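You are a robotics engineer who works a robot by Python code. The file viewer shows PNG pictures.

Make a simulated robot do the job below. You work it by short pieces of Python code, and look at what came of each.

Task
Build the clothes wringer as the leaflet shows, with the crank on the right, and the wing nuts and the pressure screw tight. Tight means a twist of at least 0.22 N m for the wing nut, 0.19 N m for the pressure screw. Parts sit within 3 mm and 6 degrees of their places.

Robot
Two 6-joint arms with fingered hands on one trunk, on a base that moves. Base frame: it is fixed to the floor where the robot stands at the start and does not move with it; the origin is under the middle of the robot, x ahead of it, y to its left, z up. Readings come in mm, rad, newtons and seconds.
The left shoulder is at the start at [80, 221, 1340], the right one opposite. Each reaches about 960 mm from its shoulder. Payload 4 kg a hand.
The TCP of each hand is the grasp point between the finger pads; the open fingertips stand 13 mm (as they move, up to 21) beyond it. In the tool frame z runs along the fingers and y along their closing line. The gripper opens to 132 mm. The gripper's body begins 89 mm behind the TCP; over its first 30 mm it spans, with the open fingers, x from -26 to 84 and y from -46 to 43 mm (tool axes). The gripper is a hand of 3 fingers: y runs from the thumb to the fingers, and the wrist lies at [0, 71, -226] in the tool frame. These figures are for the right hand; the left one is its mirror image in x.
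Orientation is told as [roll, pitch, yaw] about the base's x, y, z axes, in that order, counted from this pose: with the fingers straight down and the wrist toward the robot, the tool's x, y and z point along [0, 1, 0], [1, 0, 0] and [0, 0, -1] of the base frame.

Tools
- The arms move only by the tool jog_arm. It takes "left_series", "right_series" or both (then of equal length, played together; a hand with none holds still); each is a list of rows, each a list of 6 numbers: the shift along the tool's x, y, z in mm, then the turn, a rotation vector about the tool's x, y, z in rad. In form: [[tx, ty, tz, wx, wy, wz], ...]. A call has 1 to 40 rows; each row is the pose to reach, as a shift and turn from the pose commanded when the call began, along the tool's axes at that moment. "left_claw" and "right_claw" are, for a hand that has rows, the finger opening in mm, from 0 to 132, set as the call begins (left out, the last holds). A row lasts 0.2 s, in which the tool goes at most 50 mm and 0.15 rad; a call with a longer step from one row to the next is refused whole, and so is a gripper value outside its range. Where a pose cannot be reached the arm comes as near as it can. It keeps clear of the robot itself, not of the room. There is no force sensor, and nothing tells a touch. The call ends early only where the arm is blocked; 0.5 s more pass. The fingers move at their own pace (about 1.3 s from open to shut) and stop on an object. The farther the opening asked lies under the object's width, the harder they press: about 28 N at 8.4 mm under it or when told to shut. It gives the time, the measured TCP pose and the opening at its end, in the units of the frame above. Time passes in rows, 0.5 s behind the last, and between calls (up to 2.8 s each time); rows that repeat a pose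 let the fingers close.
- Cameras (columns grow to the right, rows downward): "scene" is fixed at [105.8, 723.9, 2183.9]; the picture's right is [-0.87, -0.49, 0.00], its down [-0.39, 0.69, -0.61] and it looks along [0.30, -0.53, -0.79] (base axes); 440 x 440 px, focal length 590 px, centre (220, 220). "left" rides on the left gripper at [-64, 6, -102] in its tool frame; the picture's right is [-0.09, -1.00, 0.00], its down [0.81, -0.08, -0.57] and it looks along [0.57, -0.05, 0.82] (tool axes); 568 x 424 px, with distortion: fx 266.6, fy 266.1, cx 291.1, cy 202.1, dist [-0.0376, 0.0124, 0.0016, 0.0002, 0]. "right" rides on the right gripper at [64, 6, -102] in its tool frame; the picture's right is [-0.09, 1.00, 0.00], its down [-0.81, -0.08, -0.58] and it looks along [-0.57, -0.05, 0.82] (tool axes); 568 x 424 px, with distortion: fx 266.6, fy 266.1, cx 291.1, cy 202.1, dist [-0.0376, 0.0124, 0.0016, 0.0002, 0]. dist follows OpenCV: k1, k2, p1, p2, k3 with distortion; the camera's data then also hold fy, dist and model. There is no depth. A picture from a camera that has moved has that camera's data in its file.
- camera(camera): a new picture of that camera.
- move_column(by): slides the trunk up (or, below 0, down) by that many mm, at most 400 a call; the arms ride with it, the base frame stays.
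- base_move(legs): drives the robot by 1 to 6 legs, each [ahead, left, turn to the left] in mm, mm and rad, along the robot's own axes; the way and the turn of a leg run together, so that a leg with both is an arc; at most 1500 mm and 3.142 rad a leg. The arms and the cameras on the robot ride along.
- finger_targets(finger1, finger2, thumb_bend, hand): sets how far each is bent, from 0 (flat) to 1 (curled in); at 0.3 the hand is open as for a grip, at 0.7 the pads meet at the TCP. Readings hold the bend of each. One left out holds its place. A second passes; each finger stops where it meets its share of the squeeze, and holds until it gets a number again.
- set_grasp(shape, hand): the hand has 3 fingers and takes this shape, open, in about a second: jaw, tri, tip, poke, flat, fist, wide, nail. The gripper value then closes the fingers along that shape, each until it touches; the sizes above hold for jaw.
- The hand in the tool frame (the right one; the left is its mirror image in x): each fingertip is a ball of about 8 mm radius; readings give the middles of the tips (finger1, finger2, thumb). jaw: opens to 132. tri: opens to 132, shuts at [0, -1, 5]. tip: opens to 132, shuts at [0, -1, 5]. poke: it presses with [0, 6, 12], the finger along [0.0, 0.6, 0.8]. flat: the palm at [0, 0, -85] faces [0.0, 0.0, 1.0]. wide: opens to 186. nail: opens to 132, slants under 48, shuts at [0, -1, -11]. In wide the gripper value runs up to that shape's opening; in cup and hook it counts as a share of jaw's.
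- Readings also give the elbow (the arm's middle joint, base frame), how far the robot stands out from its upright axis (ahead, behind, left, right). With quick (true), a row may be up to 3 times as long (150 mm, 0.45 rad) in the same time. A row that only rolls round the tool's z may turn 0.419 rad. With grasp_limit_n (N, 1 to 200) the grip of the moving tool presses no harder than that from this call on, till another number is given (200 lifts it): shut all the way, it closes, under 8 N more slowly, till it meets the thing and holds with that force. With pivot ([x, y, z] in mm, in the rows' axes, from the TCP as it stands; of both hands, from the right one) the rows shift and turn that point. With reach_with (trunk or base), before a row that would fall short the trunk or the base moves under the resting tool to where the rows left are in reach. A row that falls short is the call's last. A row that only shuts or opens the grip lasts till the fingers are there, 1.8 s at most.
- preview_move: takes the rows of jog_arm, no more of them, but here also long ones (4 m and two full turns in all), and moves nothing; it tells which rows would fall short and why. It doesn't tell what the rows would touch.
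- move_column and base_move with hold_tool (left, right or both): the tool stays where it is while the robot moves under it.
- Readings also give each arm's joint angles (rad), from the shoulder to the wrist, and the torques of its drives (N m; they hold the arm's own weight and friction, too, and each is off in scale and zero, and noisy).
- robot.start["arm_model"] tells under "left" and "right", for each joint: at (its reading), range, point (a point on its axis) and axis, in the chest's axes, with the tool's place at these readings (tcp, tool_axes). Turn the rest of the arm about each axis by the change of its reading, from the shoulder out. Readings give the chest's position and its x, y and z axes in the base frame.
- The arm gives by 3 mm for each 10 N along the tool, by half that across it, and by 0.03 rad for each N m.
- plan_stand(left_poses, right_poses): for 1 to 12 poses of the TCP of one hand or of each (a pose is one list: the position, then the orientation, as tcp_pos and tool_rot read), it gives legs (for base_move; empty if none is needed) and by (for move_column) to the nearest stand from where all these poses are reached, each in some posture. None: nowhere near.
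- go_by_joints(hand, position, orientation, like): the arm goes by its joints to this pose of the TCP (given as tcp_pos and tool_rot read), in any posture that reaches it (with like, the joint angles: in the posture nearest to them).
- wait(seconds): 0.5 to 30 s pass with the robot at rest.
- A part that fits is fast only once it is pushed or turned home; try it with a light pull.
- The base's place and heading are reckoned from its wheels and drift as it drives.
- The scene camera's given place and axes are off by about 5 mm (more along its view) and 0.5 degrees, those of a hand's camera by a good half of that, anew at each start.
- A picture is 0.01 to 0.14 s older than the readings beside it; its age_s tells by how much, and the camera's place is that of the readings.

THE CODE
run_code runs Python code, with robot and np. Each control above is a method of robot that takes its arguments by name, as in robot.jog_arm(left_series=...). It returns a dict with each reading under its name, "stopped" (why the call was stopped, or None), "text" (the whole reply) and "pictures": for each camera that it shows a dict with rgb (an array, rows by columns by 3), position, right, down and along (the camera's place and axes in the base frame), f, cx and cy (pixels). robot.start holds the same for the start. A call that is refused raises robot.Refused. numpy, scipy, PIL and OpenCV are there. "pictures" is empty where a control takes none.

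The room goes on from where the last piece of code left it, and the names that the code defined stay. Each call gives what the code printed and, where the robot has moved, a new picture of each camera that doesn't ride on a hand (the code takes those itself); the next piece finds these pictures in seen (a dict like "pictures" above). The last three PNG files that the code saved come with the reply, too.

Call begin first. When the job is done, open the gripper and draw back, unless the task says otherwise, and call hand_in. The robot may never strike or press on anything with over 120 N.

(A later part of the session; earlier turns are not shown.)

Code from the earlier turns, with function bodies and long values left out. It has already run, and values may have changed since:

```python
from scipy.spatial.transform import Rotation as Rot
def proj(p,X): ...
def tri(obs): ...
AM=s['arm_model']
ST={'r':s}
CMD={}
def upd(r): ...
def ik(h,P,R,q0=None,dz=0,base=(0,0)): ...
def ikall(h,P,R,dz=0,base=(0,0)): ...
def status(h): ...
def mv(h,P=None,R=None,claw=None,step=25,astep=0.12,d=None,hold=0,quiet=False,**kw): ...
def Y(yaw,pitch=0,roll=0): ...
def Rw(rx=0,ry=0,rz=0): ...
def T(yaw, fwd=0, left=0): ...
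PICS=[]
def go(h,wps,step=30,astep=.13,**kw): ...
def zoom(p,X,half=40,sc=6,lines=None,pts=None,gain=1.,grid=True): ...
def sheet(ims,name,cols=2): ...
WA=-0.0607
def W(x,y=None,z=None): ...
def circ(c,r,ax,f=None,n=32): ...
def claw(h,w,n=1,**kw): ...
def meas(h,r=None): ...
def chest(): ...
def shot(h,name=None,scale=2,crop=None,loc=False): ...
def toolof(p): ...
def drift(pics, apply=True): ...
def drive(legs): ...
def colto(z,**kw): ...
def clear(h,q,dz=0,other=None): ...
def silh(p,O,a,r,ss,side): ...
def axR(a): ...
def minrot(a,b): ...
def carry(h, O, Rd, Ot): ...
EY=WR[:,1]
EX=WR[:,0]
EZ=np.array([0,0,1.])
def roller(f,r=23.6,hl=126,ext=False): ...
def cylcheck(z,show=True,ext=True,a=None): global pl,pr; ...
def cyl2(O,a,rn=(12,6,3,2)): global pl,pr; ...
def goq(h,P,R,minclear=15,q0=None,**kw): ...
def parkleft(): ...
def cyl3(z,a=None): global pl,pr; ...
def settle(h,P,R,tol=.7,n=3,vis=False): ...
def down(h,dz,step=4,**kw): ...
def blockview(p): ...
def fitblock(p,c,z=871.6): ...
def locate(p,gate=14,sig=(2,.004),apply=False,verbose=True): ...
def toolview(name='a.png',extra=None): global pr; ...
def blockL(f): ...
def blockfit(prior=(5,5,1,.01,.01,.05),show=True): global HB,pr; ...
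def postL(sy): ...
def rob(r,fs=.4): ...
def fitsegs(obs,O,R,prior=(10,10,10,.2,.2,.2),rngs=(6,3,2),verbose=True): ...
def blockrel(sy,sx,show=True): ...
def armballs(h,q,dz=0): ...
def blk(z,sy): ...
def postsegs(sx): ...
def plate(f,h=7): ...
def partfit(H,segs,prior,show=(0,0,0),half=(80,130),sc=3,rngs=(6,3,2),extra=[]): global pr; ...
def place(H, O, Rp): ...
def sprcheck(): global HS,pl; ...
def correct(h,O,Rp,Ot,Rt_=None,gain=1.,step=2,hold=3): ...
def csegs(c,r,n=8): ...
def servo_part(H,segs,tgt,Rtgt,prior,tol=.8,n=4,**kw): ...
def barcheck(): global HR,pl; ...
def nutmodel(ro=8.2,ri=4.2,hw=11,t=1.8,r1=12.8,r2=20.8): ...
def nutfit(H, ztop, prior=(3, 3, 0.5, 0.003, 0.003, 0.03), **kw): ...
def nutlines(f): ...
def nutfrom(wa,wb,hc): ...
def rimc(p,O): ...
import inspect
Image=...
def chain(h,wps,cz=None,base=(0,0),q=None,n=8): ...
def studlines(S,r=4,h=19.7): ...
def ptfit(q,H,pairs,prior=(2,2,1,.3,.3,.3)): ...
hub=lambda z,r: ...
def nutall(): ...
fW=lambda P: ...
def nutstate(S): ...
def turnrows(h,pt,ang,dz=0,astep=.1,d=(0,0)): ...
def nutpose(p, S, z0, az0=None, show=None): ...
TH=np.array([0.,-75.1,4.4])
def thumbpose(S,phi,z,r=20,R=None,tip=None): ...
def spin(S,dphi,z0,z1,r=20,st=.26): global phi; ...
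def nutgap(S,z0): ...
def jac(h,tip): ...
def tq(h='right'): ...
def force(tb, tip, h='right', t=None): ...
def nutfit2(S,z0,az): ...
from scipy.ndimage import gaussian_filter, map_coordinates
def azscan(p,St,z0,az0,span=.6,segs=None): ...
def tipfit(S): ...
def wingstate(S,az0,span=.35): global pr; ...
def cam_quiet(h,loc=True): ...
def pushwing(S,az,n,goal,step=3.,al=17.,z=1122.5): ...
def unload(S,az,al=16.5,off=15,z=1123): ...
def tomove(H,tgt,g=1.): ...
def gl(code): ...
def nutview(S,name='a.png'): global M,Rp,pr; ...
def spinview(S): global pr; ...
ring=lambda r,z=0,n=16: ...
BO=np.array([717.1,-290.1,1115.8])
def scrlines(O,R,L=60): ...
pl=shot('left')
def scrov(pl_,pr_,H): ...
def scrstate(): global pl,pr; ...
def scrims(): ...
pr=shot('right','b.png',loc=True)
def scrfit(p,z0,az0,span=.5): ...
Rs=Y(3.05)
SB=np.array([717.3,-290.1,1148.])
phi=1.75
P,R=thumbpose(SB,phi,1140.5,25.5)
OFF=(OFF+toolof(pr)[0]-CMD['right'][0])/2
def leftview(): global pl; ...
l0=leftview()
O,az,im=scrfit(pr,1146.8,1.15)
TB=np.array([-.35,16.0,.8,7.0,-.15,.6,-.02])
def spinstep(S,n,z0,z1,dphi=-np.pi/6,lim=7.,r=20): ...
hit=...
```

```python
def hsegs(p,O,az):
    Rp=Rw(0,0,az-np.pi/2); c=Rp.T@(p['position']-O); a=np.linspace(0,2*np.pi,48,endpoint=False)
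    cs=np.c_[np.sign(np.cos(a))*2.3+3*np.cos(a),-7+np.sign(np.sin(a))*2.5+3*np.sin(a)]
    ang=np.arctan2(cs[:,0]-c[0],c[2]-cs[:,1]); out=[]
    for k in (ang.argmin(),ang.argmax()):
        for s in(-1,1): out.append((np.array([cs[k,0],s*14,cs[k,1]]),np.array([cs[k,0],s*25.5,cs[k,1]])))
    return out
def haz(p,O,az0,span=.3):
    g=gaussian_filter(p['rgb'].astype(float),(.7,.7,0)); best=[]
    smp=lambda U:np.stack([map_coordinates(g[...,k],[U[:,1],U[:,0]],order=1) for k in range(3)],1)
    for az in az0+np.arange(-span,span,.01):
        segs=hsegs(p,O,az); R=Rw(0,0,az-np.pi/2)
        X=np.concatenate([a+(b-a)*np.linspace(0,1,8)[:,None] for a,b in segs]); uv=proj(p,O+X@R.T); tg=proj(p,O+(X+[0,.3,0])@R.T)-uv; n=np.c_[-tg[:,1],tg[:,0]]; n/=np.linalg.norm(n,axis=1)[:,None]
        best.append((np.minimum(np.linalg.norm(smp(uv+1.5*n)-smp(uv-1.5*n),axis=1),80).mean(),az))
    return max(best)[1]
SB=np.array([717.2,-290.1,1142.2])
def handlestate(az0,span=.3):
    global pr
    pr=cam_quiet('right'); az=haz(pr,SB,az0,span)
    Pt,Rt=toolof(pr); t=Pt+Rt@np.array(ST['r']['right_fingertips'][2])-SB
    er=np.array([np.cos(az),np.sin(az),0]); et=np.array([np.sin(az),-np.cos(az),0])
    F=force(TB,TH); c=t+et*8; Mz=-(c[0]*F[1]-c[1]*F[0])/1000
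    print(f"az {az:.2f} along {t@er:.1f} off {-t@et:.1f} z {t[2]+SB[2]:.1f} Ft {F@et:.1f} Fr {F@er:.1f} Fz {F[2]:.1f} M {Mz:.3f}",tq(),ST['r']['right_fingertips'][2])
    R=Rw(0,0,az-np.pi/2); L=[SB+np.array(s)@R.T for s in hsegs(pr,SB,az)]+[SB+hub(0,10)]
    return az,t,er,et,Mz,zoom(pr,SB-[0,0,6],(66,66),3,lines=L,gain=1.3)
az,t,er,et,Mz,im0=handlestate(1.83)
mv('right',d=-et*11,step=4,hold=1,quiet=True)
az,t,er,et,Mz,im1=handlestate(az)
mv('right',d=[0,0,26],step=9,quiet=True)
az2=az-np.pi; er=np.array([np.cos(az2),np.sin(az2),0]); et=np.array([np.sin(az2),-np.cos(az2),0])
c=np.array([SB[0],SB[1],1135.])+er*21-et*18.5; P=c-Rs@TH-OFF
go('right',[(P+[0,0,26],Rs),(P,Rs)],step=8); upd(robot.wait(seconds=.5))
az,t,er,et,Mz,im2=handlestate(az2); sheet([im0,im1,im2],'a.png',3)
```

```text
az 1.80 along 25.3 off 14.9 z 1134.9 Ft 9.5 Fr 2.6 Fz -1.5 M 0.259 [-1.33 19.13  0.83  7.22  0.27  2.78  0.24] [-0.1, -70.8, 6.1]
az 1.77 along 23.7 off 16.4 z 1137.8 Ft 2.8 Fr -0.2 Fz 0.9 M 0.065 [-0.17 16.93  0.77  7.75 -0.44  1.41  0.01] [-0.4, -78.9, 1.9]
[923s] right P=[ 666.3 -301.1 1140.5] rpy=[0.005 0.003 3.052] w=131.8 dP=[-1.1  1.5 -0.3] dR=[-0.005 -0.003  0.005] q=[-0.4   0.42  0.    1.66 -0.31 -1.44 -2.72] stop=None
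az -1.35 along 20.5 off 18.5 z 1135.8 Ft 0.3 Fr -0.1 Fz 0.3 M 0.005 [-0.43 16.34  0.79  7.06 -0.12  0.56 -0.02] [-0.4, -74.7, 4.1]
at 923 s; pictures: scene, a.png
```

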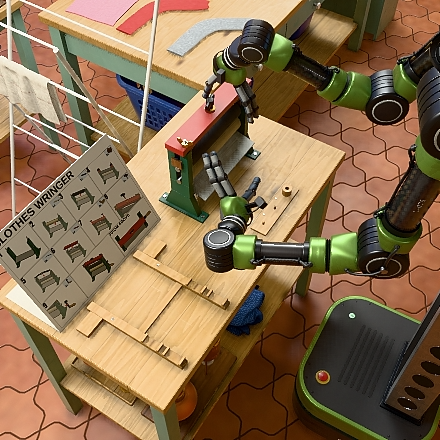

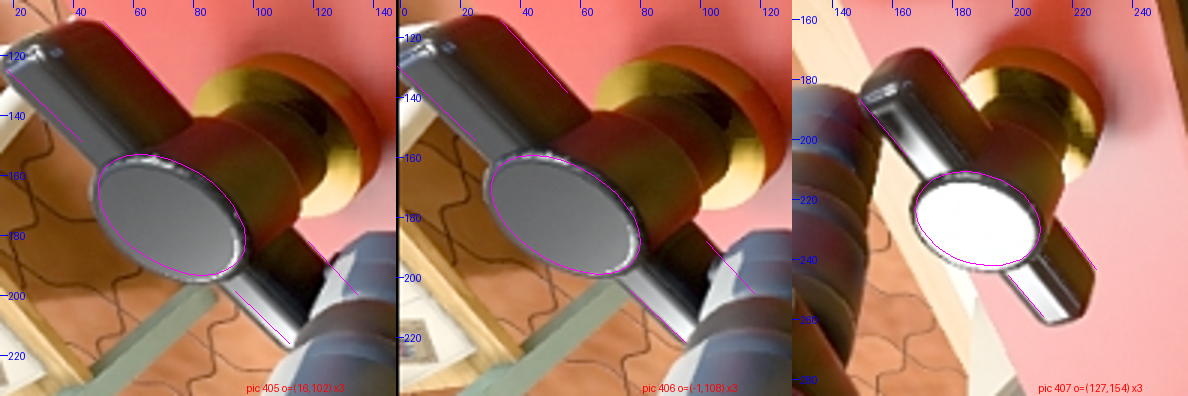

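```python
def pushhandle(az,n,goal,step=2.5,al=21.,z=1135.5):
    ims=[]
    for i in range(n+1):
        az,t,er,et,Mz,im=handlestate(az-.02,.2); ims.append(im)
        if Mz>goal or i==n or t@er>27: break
        P,R=CMD['right']; c=P+R@TH+OFF-SB
        D=c@et+step; cn=er*(al+np.clip(.7*(al-t@er),-2,2))+et*D; d=cn-c; d[2]=np.clip(.6*(z-t[2]-SB[2]),-1,1)
        mv('right',d=d,step=2,hold=1,quiet=True)
    sheet(ims[-8:],'a.png',4); return az
az=pushhandle(az,12,.325)
```

```text
az -1.35 along 20.4 off 18.5 z 1135.7 Ft 0.3 Fr -0.1 Fz 0.3 M 0.005 [-0.43 16.34  0.79  7.06 -0.12  0.56 -0.02] [-0.4, -74.7, 4.1]
az -1.35 along 20.0 off 17.2 z 1136.0 Ft 0.9 Fr -0.3 Fz 0.5 M 0.015 [-0.78 15.69  0.86  7.17 -0.19  0.49  0.02] [-0.4, -74.7, 4.1]
az -1.37 along 21.1 off 16.2 z 1136.6 Ft 2.2 Fr 0.2 Fz 0.3 M 0.048 [-0.19 15.12  0.86  7.01 -0.08  0.13 -0.08] [0.3, -76.2, 4.0]
az -1.37 along 20.5 off 15.9 z 1137.9 Ft 4.0 Fr -0.1 Fz -1.5 M 0.082 [-0.62 13.56  0.92  5.94  0.08 -0.52 -0.11] [0.1, -77.1, 2.5]
az -1.37 along 20.5 off 14.6 z 1137.3 Ft 7.6 Fr -0.0 Fz -2.3 M 0.156 [-0.81 11.05  0.84  5.38  0.16 -1.44 -0.11] [0.1, -77.1, 2.5]
az -1.38 along 20.4 off 14.8 z 1137.1 Ft 12.6 Fr -0.0 Fz -2.2 M 0.257 [-1.07  9.    0.89  5.04  0.3  -2.57 -0.15] [0.0, -77.4, 3.0]
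az -1.44 along 19.8 off 14.6 z 1137.5 Ft 16.9 Fr -0.3 Fz -2.9 M 0.333 [-2.1   7.58  0.78  4.22  0.76 -3.64 -0.1 ] [-0.1, -77.3, 2.9]
at 929 s; pictures: scene, a.png
```

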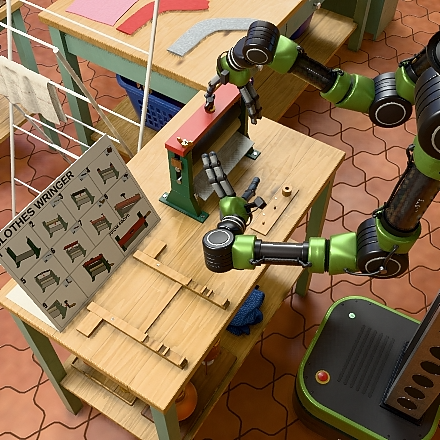

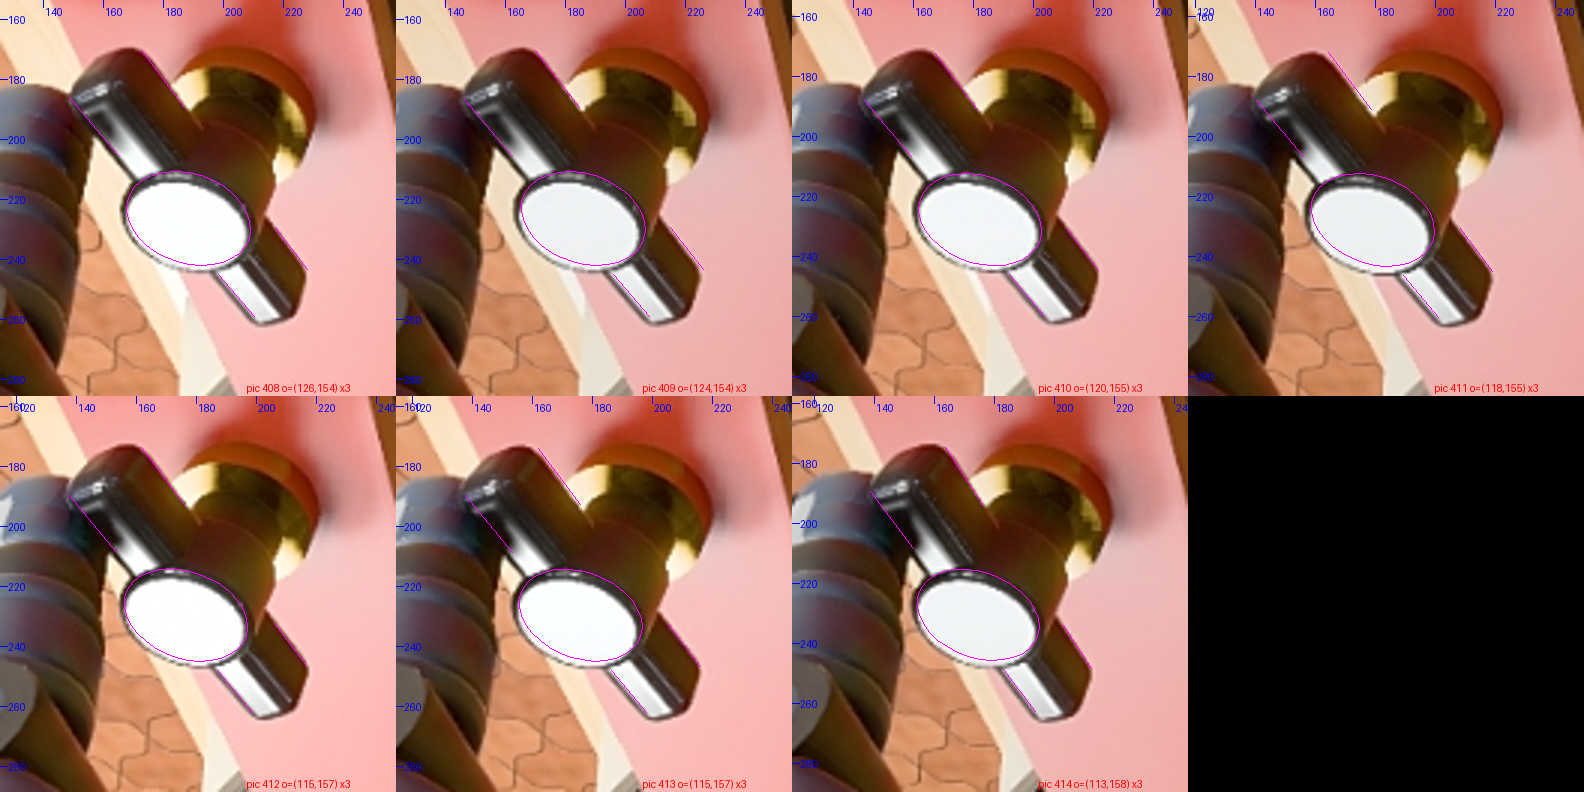

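```python
unload(SB,az,al=20.5,off=19,z=1136)
az,t,er,et,Mz,im=handlestate(az); im.save('a.png')
mv('right',d=[0,0,45],step=12)
CR=np.array([506.7,-118.7,862.5])
print(PICS[297]['position'])
sheet([zoom(i,CR+[40,20,15],(62,50),6,gain=1.5) for i in (297,316,338,396)],'b.png',2)
```

```text
unload by [13.8  2.4  5.1]
[931s] right P=[ 666.9 -301.8 1140.7] rpy=[0.006 0.005 3.05 ] w=131.7 dP=[ 0.3  1.8 -1.1] dR=[-0.006 -0.004  0.003] q=[-0.4   0.42  0.    1.66 -0.32 -1.44 -2.72] stop=None
az -1.45 along 18.6 off 16.0 z 1135.4 Ft 2.0 Fr -1.2 Fz -2.0 M 0.028 [-1.3  14.46  0.81  5.87  0.38 -0.08  0.02] [-1.0, -69.4, 6.7]
[932s] right P=[ 665.2 -301.7 1187.2] rpy=[0.006 0.001 3.05 ] w=131.8 dP=[-1.4  1.8  0.4] dR=[-0.006 -0.     0.003] q=[-0.4   0.47  0.    1.72 -0.31 -1.56 -2.75] stop=None
[ 718.432 -207.735 1253.95 ]
at 932 s; pictures: scene, a.png, b.png
```

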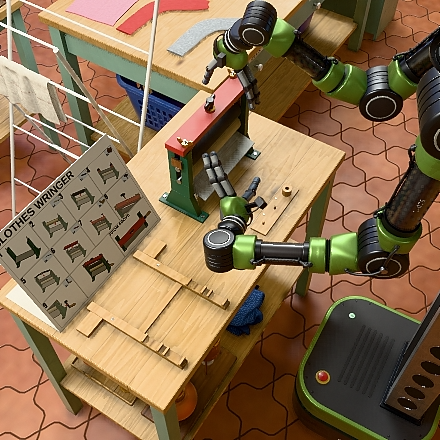

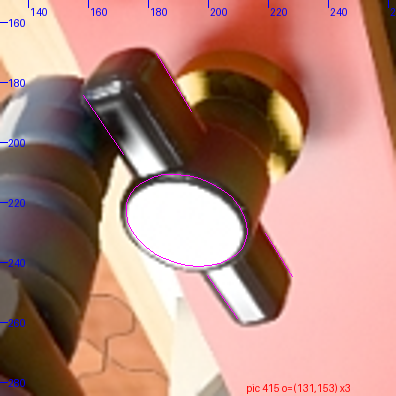

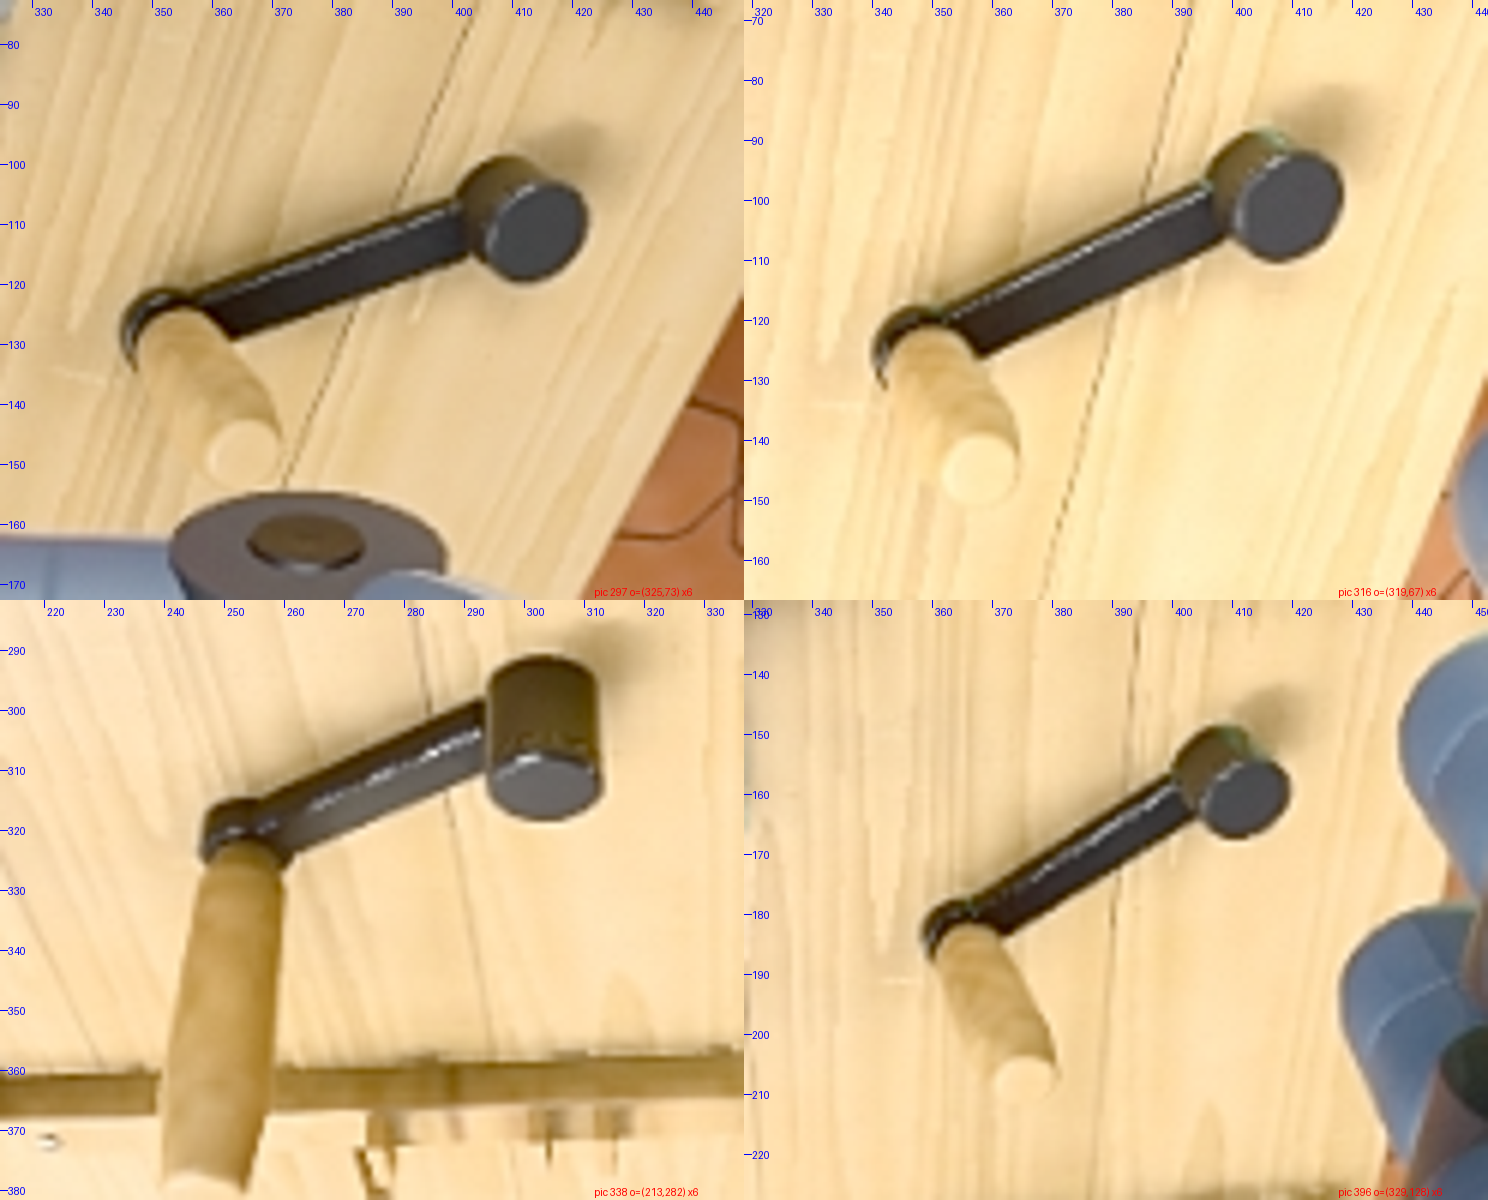

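```python
claw('right',50,1)
goq('left',[470,230,1180],T(-2.0,0.3,0))
wps=[(np.array([570,-240,1180.]),Y(2.7)),(CR+[0,0,130],Y(2.2)),(CR+[0,0,85],Y(2.09))]
for w,o in zip(wps,chain('right',wps)): print(o)
wps2=[(CR+[0,0,z],Y(2.09)) for z in (40,-7)]
for cz in (1560,1500,1450,1400): print(cz,[ (o[0],o[1],o[2][3]) for o in chain('right',wps+wps2,cz=cz)])
```

```text
claw 50 -> 49.8 [[11.4, 33.5, 6.0], [-11.6, 33.2, 4.7], [0.4, -33.9, 4.1]] [0.55, 0.55, 0.55]
IK fail at 3 of 19 [ 540.  -53. 1146.] [ 0.54  0.1   0.    1.64  0.93 -2.01 -1.34] 0.018
rejected (94, 'crank')
[939s] left P=[ 469.4  232.  1181.1] rpy=[ 0.277  0.12  -1.985] w=183.4 dP=[-0.6  2.   1.1] dR=[-0.004 -0.001  0.001] q=[ 0.72  0.03  0.    2.28 -0.12 -1.46 -2.66] stop=None
(np.True_, np.float64(0.21), array([-0.63,  0.39,  0.  ,  1.83, -0.62, -1.79, -2.34]))
(np.True_, np.float64(0.24), array([-0.9 ,  0.47,  0.  ,  1.14, -0.68, -1.77, -1.38]))
(np.True_, np.float64(0.3), array([-0.89,  0.52,  0.  ,  0.92, -0.65, -1.71, -1.19]))
1560 [(np.True_, np.float64(0.21), np.float64(1.83)), (np.True_, np.float64(0.23), np.float64(1.14)), (np.True_, np.float64(0.3), np.float64(0.92)), (np.True_, np.float64(0.45), np.float64(0.67)), (np.False_, np.float64(0.18), np.float64(0.21))]
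1500 [(np.True_, np.float64(0.09), np.float64(1.89)), (np.True_, np.float64(0.1), np.float64(1.31)), (np.True_, np.float64(0.14), np.float64(1.15)), (np.True_, np.float64(0.25), np.float64(0.99)), (np.True_, np.float64(0.4), np.float64(0.76))]
1450 [(np.False_, np.float64(0.0), np.float64(1.92)), (np.True_, np.float64(0.0), np.float64(1.42)), (np.True_, np.float64(0.03), np.float64(1.29)), (np.True_, np.float64(0.13), np.float64(1.17)), (np.True_, np.float64(0.25), np.float64(1.0))]
1400 [(np.False_, np.float64(0.0), np.float64(1.96)), (np.False_, np.float64(0.0), np.float64(1.54)), (np.False_, np.float64(0.0), np.float64(1.42)), (np.True_, np.float64(0.02), np.float64(1.3)), (np.True_, np.float64(0.12), np.float64(1.17))]
at 939 s; pictures: scene
```

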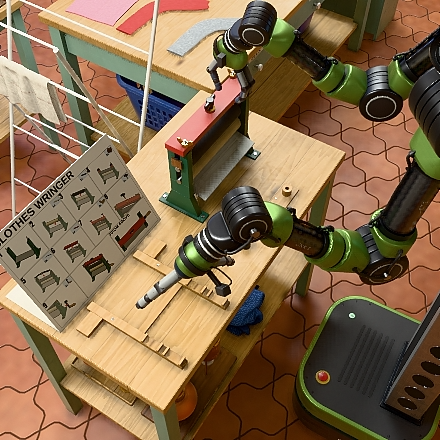

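```python
def Rm(rho):
    x=np.cos(rho)*EZ-np.sin(rho)*EX; z=EY; return np.c_[x,np.cross(z,x),z]
STUB=W(0,-185,130); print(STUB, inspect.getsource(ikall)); print(np.array(AM['right']['range']))
for dby in (0,-150):
  for cz in (1500,1400,1300,1200):
    for rho in (0,.5,1.0,1.57):
        res=[]
        for q0_ in ([-.2,.6,0,1.0,-1.2,-1.5,0],[0,.6,0,1.0,1.2,-1.5,-1.5],[0,.6,0,1,1.2,-1.5,0],[0,.6,0,1,1.2,-1.5,1.5],[0,.6,0,1,-1.2,1.5,1.5]):
            ok=[ik('right',STUB+EY*s,Rm(rho),q0_,dz=cz-chest()[0][2],base=(0,dby)) for s in (-45,12)]
            if all(o[1]<2e-3 for o in ok):
                r_=(round(min(o[2] for o in ok),2),tuple(ok[1][0].round(1)))
                if r_ not in res: res.append(r_)
        print(dby,cz,rho,[(float(a),[float(v) for v in b]) for a,b in res])
```

```text
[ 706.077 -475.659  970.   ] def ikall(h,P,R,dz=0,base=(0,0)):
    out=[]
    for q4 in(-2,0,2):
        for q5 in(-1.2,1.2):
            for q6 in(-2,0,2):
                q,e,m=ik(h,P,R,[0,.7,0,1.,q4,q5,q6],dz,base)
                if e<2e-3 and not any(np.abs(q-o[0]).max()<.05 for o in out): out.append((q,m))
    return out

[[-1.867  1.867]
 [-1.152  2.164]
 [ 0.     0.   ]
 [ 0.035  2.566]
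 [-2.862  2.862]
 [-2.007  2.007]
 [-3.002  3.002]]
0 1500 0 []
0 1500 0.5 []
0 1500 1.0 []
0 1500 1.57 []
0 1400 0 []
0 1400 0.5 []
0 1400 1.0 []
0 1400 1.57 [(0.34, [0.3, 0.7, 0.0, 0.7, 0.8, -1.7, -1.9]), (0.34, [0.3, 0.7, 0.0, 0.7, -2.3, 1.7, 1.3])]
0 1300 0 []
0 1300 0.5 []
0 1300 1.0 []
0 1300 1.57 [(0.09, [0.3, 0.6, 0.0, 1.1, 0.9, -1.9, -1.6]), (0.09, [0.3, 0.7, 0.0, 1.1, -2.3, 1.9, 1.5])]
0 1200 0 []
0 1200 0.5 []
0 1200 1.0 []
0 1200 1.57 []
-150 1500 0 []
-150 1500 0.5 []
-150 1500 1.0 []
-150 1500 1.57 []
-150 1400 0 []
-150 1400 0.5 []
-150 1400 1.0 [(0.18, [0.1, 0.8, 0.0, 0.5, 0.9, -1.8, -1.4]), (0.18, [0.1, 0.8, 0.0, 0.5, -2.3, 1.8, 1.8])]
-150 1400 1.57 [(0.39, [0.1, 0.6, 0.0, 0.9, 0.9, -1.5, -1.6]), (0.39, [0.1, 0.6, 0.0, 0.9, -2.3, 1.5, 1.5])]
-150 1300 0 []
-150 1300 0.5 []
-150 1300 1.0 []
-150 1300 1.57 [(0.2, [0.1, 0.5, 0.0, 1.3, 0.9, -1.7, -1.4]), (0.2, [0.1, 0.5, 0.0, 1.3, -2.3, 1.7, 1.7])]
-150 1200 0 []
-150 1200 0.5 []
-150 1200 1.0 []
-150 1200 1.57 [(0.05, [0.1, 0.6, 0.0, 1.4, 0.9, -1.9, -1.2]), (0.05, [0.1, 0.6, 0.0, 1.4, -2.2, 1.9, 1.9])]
at 939 s; pictures: none, as the robot has not moved
```

```python
def tiltR(yaw,a): return Rw(0,0,yaw-np.pi/2)@Rw(a,0,0)@Y(np.pi/2)
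print(np.abs(tiltR(np.pi/2+WA,np.pi/2)-Rm(np.pi/2)).max())
def crankpath(P0_):
    return [(P0_,Y(2.09)),(P0_+[0,0,22],Y(2.09)),(P0_+[0,-15,45],tiltR(2.05,.35)),(np.array([510,-220,925.]),tiltR(1.9,.8)),(np.array([520,-330,955.]),tiltR(1.7,1.25)),(np.array([540,-480,970.]),tiltR(1.55,1.57)),(np.array([620,-520,970.]),Rm(np.pi/2)),(STUB-EY*45,Rm(np.pi/2)),(STUB+EY*12,Rm(np.pi/2))]
for cz in (1460,1440,1420,1400):
    w=crankpath(CR+[0,0,-7]); ps=[w[0]]
    for (Pa,Ra),(Pb,Rb_) in zip(w[:-1],w[1:]):
        rv=Rot.from_matrix(Ra.T@Rb_).as_rotvec()
        ps+=[(Pa+(Pb-Pa)*t,Ra@Rot.from_rotvec(rv*t).as_matrix()) for t in (.5,1)]
    o=chain('right',ps,cz=cz,q=np.array([-.89,.6,0,1,-.65,-1.7,-1.1]))
    print(cz,' '.join(f"{x[1]:.2f}/{x[2][3]:.1f}" if x[0] else 'X' for x in o)); print('   ',[clear('right',x[2],dz=cz-chest()[0][2])[0] for x in o],o[-1][2])
```

```text
2.2204460492503136e-16
1460 0.27/1.0 0.24/1.0 0.22/1.1 0.21/1.2 0.22/1.3 0.22/1.5 0.23/1.6 0.25/1.6 0.23/1.6 0.19/1.5 0.14/1.3 0.19/1.1 0.27/0.8 0.39/0.4 X X X
    [18, 29, 43, 52, 62, 76, 69, 64, 78, 99, 85, 87, 96, 95, 101, 97, 71] [ 0.34  0.86  0.    0.21  0.83 -1.42 -2.11]
1440 0.22/1.0 0.19/1.1 0.17/1.1 0.16/1.3 0.16/1.4 0.17/1.6 0.18/1.6 0.19/1.7 0.18/1.6 0.14/1.5 0.10/1.3 0.14/1.1 0.21/0.9 0.33/0.6 X X X
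    [20, 28, 41, 49, 60, 69, 71, 66, 77, 102, 88, 89, 93, 96, 101, 91, 72] [ 0.34  0.88  0.    0.21  0.83 -1.46 -2.11]
1420 0.17/1.1 0.14/1.1 0.12/1.2 0.11/1.3 0.11/1.4 0.11/1.6 0.12/1.7 0.14/1.7 0.13/1.7 0.10/1.6 0.05/1.4 0.10/1.2 0.16/1.0 0.26/0.8 X 0.36/0.4 0.41/0.6
    [18, 31, 42, 50, 61, 71, 69, 67, 76, 100, 88, 91, 98, 95, 96, 89, 73] [ 0.34  0.75  0.    0.55  0.83 -1.6  -1.96]
1400 0.12/1.2 0.10/1.2 0.07/1.2 0.07/1.4 0.06/1.5 0.06/1.6 0.07/1.7 0.09/1.8 0.09/1.7 0.06/1.6 0.02/1.5 0.06/1.3 0.12/1.1 0.21/0.9 0.36/0.5 0.34/0.6 0.34/0.7
    [19, 32, 42, 52, 63, 74, 70, 65, 76, 100, 89, 92, 96, 97, 94, 87, 72] [ 0.34  0.7   0.    0.69  0.83 -1.66 -1.89]
at 939 s; pictures: none, as the robot has not moved
```

```python
for base in ((0,-100),(20,-150)):
  for cz in (1440,1420,1400):
    w=crankpath(CR+[0,0,-7]); ps=[w[0]]
    for (Pa,Ra),(Pb,Rb_) in zip(w[:-1],w[1:]):
        rv=Rot.from_matrix(Ra.T@Rb_).as_rotvec()
        ps+=[(Pa+(Pb-Pa)*t,Ra@Rot.from_rotvec(rv*t).as_matrix()) for t in (.5,1)]
    o=chain('right',ps,cz=cz,base=base,q=np.array([-.89,.6,0,1,-.65,-1.7,-1.1]))
    print(base,cz,' '.join(f"{x[1]:.2f}/{x[2][3]:.1f}" if x[0] else 'X' for x in o))
sc_=seen['scene']; Image.fromarray(sc_['rgb']).resize((1100,1100),Image.BICUBIC).save('a.png')
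print(sc_.keys())
for u,v in ((240,70),(310,8),(178,97),(346,153)):
    r_=np.array(sc_['along'])+np.array(sc_['right'])*(u-220)/590+np.array(sc_['down'])*(v-220)/590; c_=np.array(sc_['position']); print(u,v,(c_+r_*(840-c_[2])/r_[2]).round())
print(ST['r']['stands out'])
```

```text
(0, -100) 1440 X X 0.33/0.4 0.27/0.8 0.26/1.0 0.23/1.3 0.24/1.5 0.28/1.6 0.31/1.6 0.28/1.6 0.23/1.5 0.25/1.3 0.29/1.1 0.36/0.9 0.47/0.6 0.49/0.7 0.51/0.7
(0, -100) 1420 0.29/0.3 0.32/0.5 0.27/0.6 0.21/0.9 0.20/1.1 0.18/1.4 0.19/1.5 0.23/1.6 0.26/1.7 0.24/1.6 0.19/1.5 0.21/1.4 0.25/1.2 0.31/1.0 0.41/0.7 0.43/0.8 0.46/0.8
(0, -100) 1400 0.28/0.6 0.24/0.6 0.20/0.7 0.16/1.0 0.15/1.1 0.12/1.4 0.13/1.6 0.18/1.7 0.21/1.7 0.20/1.7 0.15/1.6 0.17/1.4 0.21/1.3 0.27/1.1 0.35/0.8 0.38/0.9 0.41/0.9
(20, -150) 1440 X X X 0.39/0.5 0.31/0.8 0.26/1.2 0.27/1.4 0.32/1.6 0.37/1.6 0.36/1.6 0.30/1.6 0.31/1.4 0.33/1.3 0.38/1.1 0.45/0.9 0.48/0.9 0.52/0.9
(20, -150) 1420 X X X 0.30/0.6 0.25/0.9 0.20/1.3 0.21/1.5 0.27/1.6 0.32/1.7 0.31/1.7 0.26/1.6 0.27/1.5 0.29/1.4 0.34/1.2 0.40/1.0 0.43/1.0 0.47/1.0
(20, -150) 1400 X X X 0.23/0.7 0.19/1.0 0.15/1.3 0.16/1.5 0.21/1.7 0.27/1.8 0.27/1.8 0.23/1.7 0.23/1.6 0.25/1.4 0.30/1.2 0.36/1.0 0.39/1.1 0.43/1.1
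dict_keys(['position', 'right', 'down', 'along', 'f', 'cx', 'cy', 'age_s', 'rgb'])
240 70 [ 892. -805.  840.]
310 8 [  835. -1285.   840.]
178 97 [1008. -572.  840.]
346 153 [ 405. -608.  840.]
[690.0, 290.0, 609.0, 313.0]
at 939 s; pictures: a.png
```

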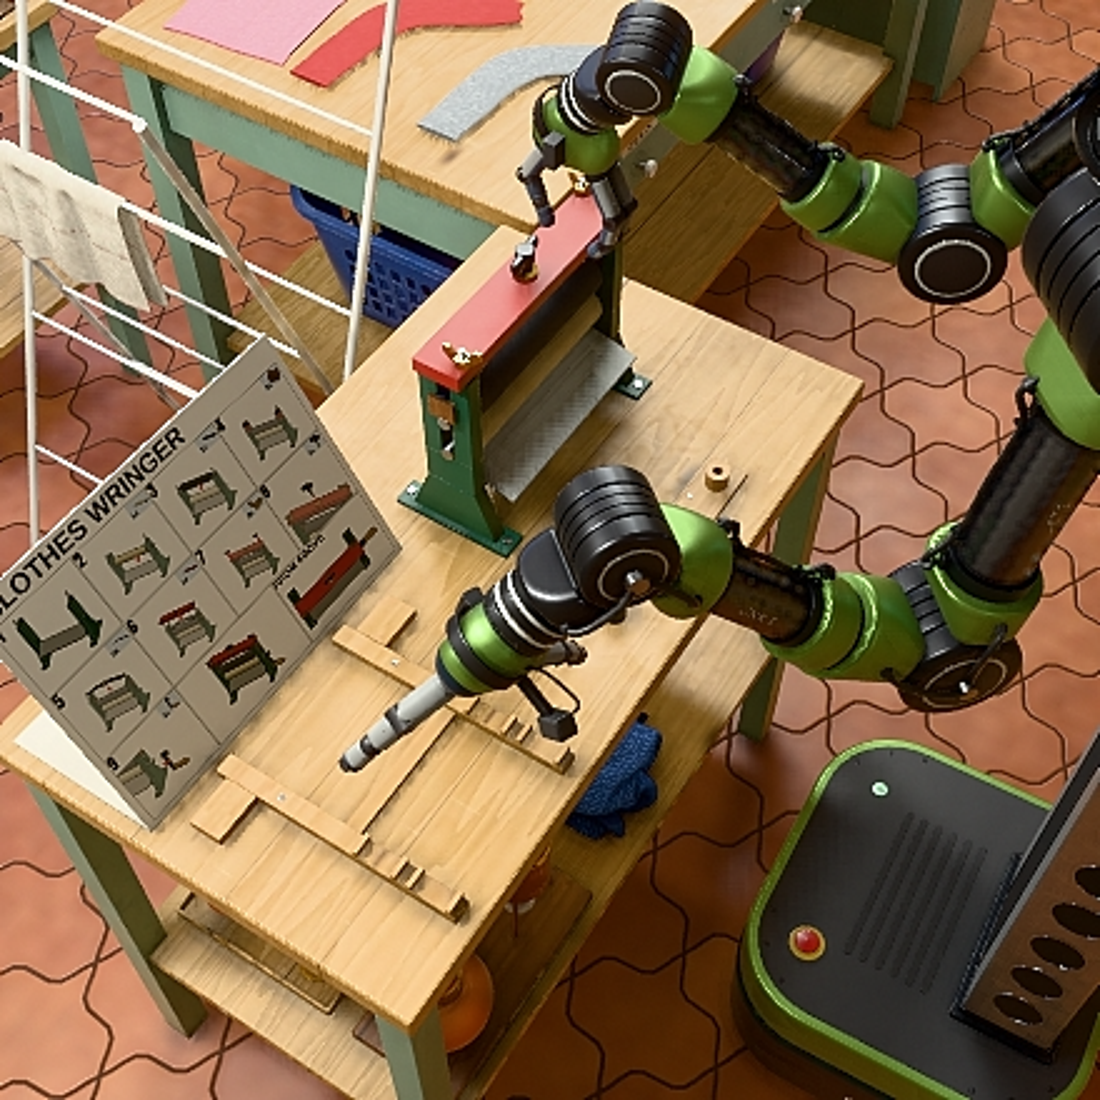

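```python
go('right',[(np.array([540,-170,1170.]),Y(2.75))])
drive([[0,-80,0]])
colto(1410); upd(robot.wait(seconds=.6))
drift([shot('right'),shot('left')])
status('right'); status('left'); print(chest()[0])
go('right',[(CR+[-10,-30,110],Y(2.75)),(CR+[0,0,60],Y(2.4)),(CR+[0,0,38],Y(2.09))],step=20); upd(robot.wait(seconds=.6))
p1=shot('right','b.png',loc=True)
sheet([zoom(p1,CR+[30,18,0],(70,110),5,gain=1.6)],'a.png',1)
```

```text
[941s] right P=[ 538.  -167.6 1168.8] rpy=[0.005 0.006 2.75 ] w=49.2 dP=[-2.   2.4 -1.2] dR=[-0.007 -0.004  0.003] q=[-0.79  0.42  0.    1.76 -0.66 -1.8  -2.24] stop=None
None [40.9, -353.7, -0.002] [561.0, 290.0, 612.0, 317.0]
None [43.4, -349.5, 1409.4] [-662.0, 178.0]
pic 416 [ 505.1 -304.4 1117.3]
pic 417 [ 376.1  175.8 1110.5]
locate pic 416: n=118/228 near=95 dC=[-0.2  0.8  1.6] dR(mrad)=[ 1.8 -0.9  0.7] sd=[0.2 0.2 0.3 0.7 0.6 0.3]
locate pic 417: n=307/427 near=304 dC=[-0.2 -0.9  0. ] dR(mrad)=[ 0.5 -2.8  1.5] sd=[0.3 0.6 0.6 0.5 1.2 1.1]
drift at (600,-200): [-0.051  0.1    1.054] res [ 0.2 -0.8  0.1 -0.2  0.8 -0.2]
[947s] right P=[ 537.8 -246.8 1016.9] rpy=[0.005 0.003 2.752] w=49.2 dP=[0. 0. 0.] dR=[-0.  0. -0.] q=[-0.79  0.42  0.    1.75 -0.66 -1.8  -2.24] stop=None
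[947s] left P=[ 466.6  151.7 1030.3] rpy=[ 0.276  0.124 -1.985] w=183.4 dP=[0. 0. 0.] dR=[-0. -0. -0.] q=[ 0.72  0.03  0.    2.28 -0.12 -1.45 -2.66] stop=None
[  48.595 -349.389 1409.4  ]
[950s] right P=[ 507.2 -120.   901. ] rpy=[0.001 0.    2.086] w=49.2 dP=[ 0.5 -1.3  0.5] dR=[-0.     0.001  0.   ] q=[-0.98  0.7   0.    0.92 -0.65 -1.9  -1.24] stop=None
locate pic 418: n=13/44 near=13 dC=[-0.6  1.3  0.2] dR(mrad)=[ 0.7 -0.1 -1. ] sd=[0.4 0.5 0.7 1.9 2.3 1.1]
pic 418 [ 446.9 -146.6 1001.1]
at 951 s; pictures: scene, b.png, a.png
```

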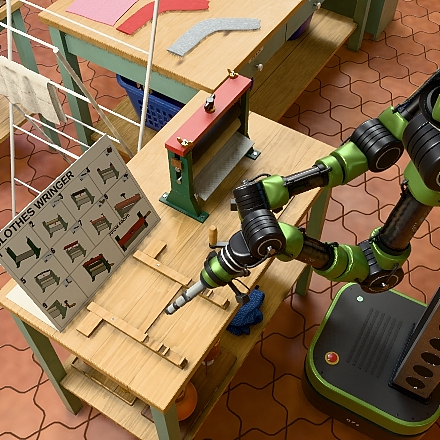

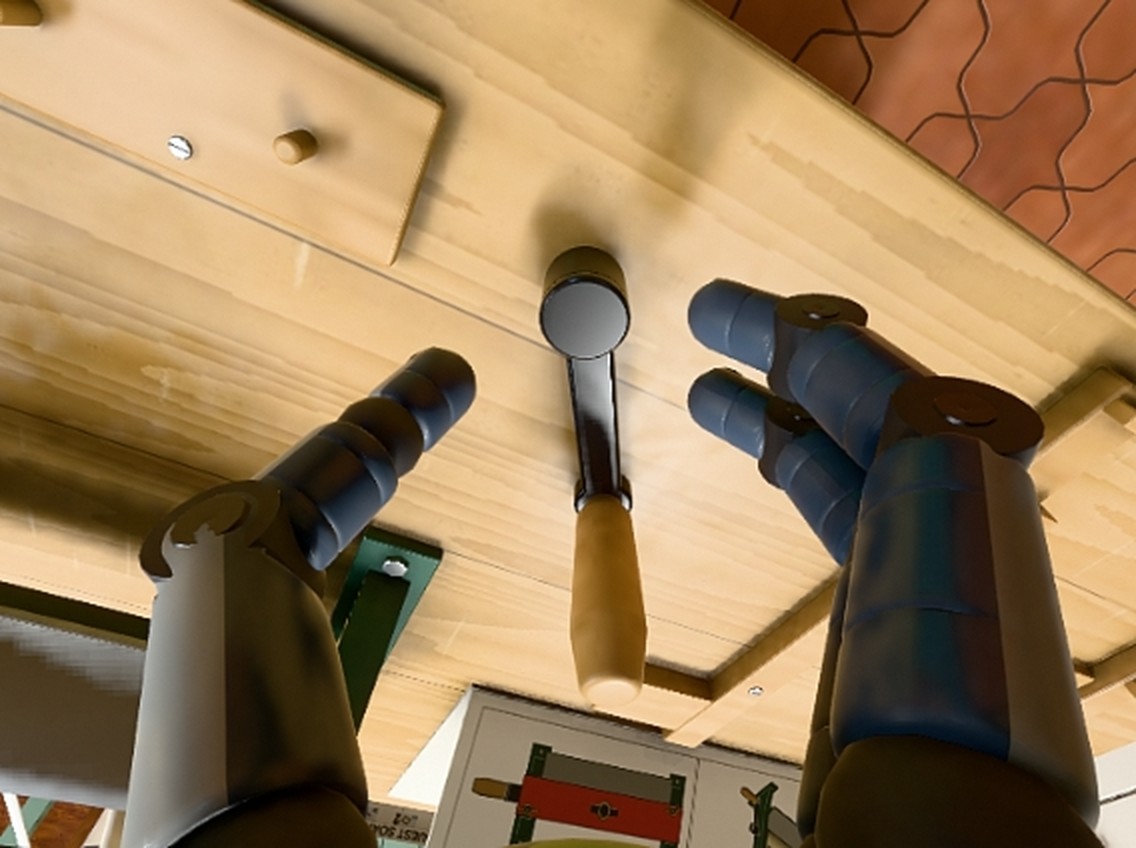

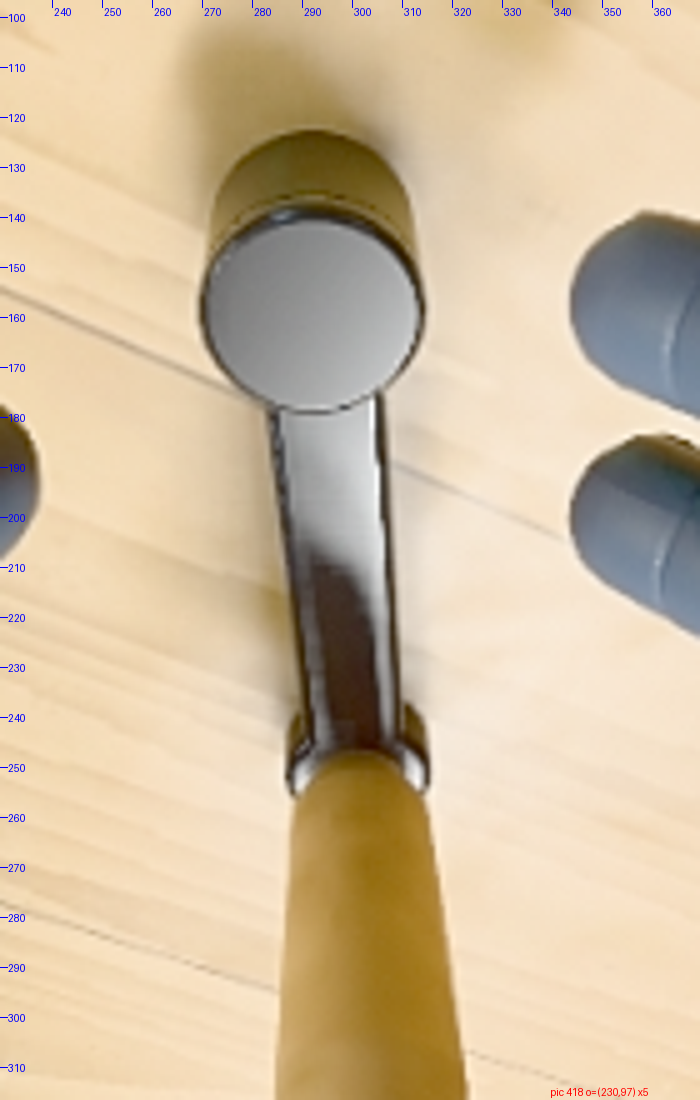

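```python
Xh,res=tri([(PICS[i],u,v) for i,u,v in [(418,292,159),(297,414,111),(316,409.5,101),(338,303.7,312.7),(396,412,161)]]); print(Xh,res)
Xk,res=tri([(PICS[i],u,v) for i,u,v in [(418,305,345),(297,365,148.5),(316,358,145),(396,375,207.5)]]); print(Xk,res)
azc=np.arctan2(*(Xk-Xh)[[1,0]]); Lc=np.hypot(*(Xk-Xh)[:2]); print(azc,Lc)
Hh=Xh[2]-840
def crklines():
    kn=lambda z,r:circ((Lc,0,z),r,2,f=fW)
    return [hub(0,12.2),hub(-1,13),hub(-Hh,13),kn(-Hh+10,11),kn(-Hh,11),kn(Xk[2]-Xh[2],8),kn(38,10.5),np.array([[10,8,-Hh+9],[Lc-9,7,-Hh+9]]),np.array([[10,-8,-Hh+9],[Lc-9,-7,-Hh+9]])]
Rc=Rw(0,0,azc); L=[Xh+l@Rc.T for l in crklines()]
sheet([zoom(418,(298,235),(50,125),4,gain=1.6,lines=L),zoom(338,(275,335),(40,55),9,gain=1.6,lines=L)],'a.png',2)
```

```text
[ 506.603 -119.02   865.558] [array([1.2, 0.3]), array([0.1, 0.2]), array([ 0.1, -0.2]), array([-0.6, -0. ]), array([ 0.1, -0.3])]
[585.518 -75.128 923.686] [array([1.2, 0.7]), array([ 0. , -0.4]), array([-0.1, -0.2]), array([ 0., -0.])]
0.5075874177831791 90.30012186619837
at 951 s; pictures: a.png
```

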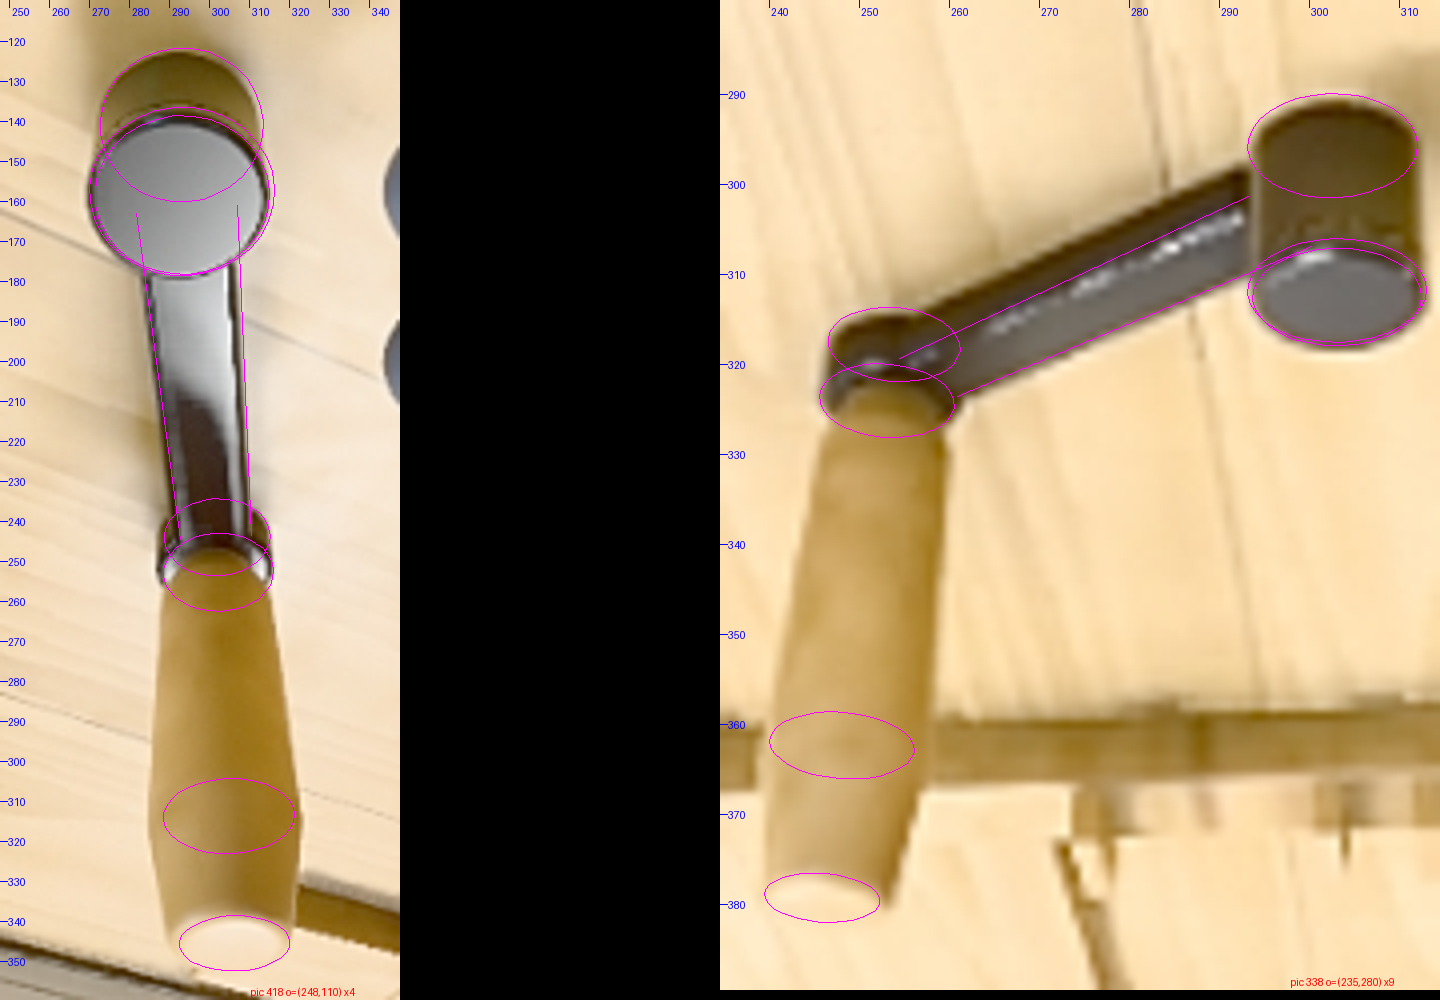

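```python
ringat=lambda c,r,n=12:[(a+np.array(c),b+np.array(c)) for a,b in ring(r,0,n)]
CRK=ring(12.0)+ringat((Lc,0,58.1),8.9)[9:]+ringat((Lc,0,58.1),8.9)[:3]+[(np.array([30,s*7.6,-17]),np.array([75,s*7.0,-17])) for s in(-1,1)]+[(np.array([Lc,s*9.9,-5]),np.array([Lc,s*12,36])) for s in (-1,1)]
kwC=dict(show=(40,0,5),half=(60,135),sc=3,rngs=(4,2.5,1.5))
Pt,Rt=toolof(p1); HC=(Rt.T@(Xh-Pt),Rt.T@Rc); print(HC[0],HC[1].round(3))
HC=partfit(HC,CRK,(2,2,.3,.004,.004,.03),extra=[hub(-Hh,12.7)],**kwC); Image.open('a.png').save('b.png')
claw('right',40,1)
tgC=np.array([0,1.6,-8.4]); d=tomove(HC,tgC); print(d); assert np.abs(d[:2]).max()<5
yawerr=np.arctan2(-HC[1][1,0],-HC[1][0,0]); print(yawerr); assert abs(yawerr)<.08
P,R=CMD['right']; Rn_=R@Rot.from_rotvec([0,0,yawerr]).as_matrix()
go('right',[(P+d+[0,0,22],Rn_)],step=8); go('right',[(P+d,Rn_)],step=4); upd(robot.wait(seconds=.6))
HC=partfit((tgC,Rot.from_rotvec([0,0,-yawerr]).as_matrix()@HC[1]),CRK,(2,2,.6,.006,.006,.03),extra=[hub(-Hh,12.7)],**kwC); print(toolof(pr)[0],tq())
```

```text
[-0.396  1.839 34.066] [[-1.    -0.009 -0.   ]
 [-0.009  1.    -0.001]
 [ 0.    -0.001 -1.   ]]
pic 419 [ 446.9 -146.6 1001.1]
fit: shift [ 0.6 -1.1  0.1] turn [-0.     0.001  0.   ] med res 0.46
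in tool [-1.   0.7 34. ] axes x,y [-1.    -0.009  0.001] [-0.009  1.    -0.   ]
claw 40 -> 41.3 [[11.7, 28.0, 5.1], [-12.4, 28.0, 5.0], [0.0, -28.9, 3.9]] [0.58, 0.58, 0.57]
[  1.259  -0.278 -42.403]
0.009282911466108698
[954s] right P=[ 507.6 -120.5  877.2] rpy=[0.002 0.002 2.076] w=41.4 dP=[-0.4 -1.5 -2.9] dR=[-0.003  0.001 -0.001] q=[-0.97  0.72  0.    0.82 -0.64 -1.84 -1.18] stop=None
[955s] right P=[ 508.  -120.1  856.4] rpy=[0.002 0.002 2.076] w=41.4 dP=[ 0.  -1.1 -1.7] dR=[-0.003  0.001 -0.001] q=[-0.97  0.74  0.    0.72 -0.62 -1.78 -1.13] stop=None
pic 420 [ 446.9 -143.7  958.6]
fit: shift [-0.5 -0.8  0.8] turn [0.    0.001 0.007] med res 0.53
in tool [ 0.5  0.8 -9.2] axes x,y [-1.     0.007  0.002] [ 0.007  1.    -0.001]
[ 507.201 -118.485  857.014] [-0.34 20.34  0.86  6.63 -0.35 -0.17 -0.03]
at 956 s; pictures: scene, b.png, a.png
```

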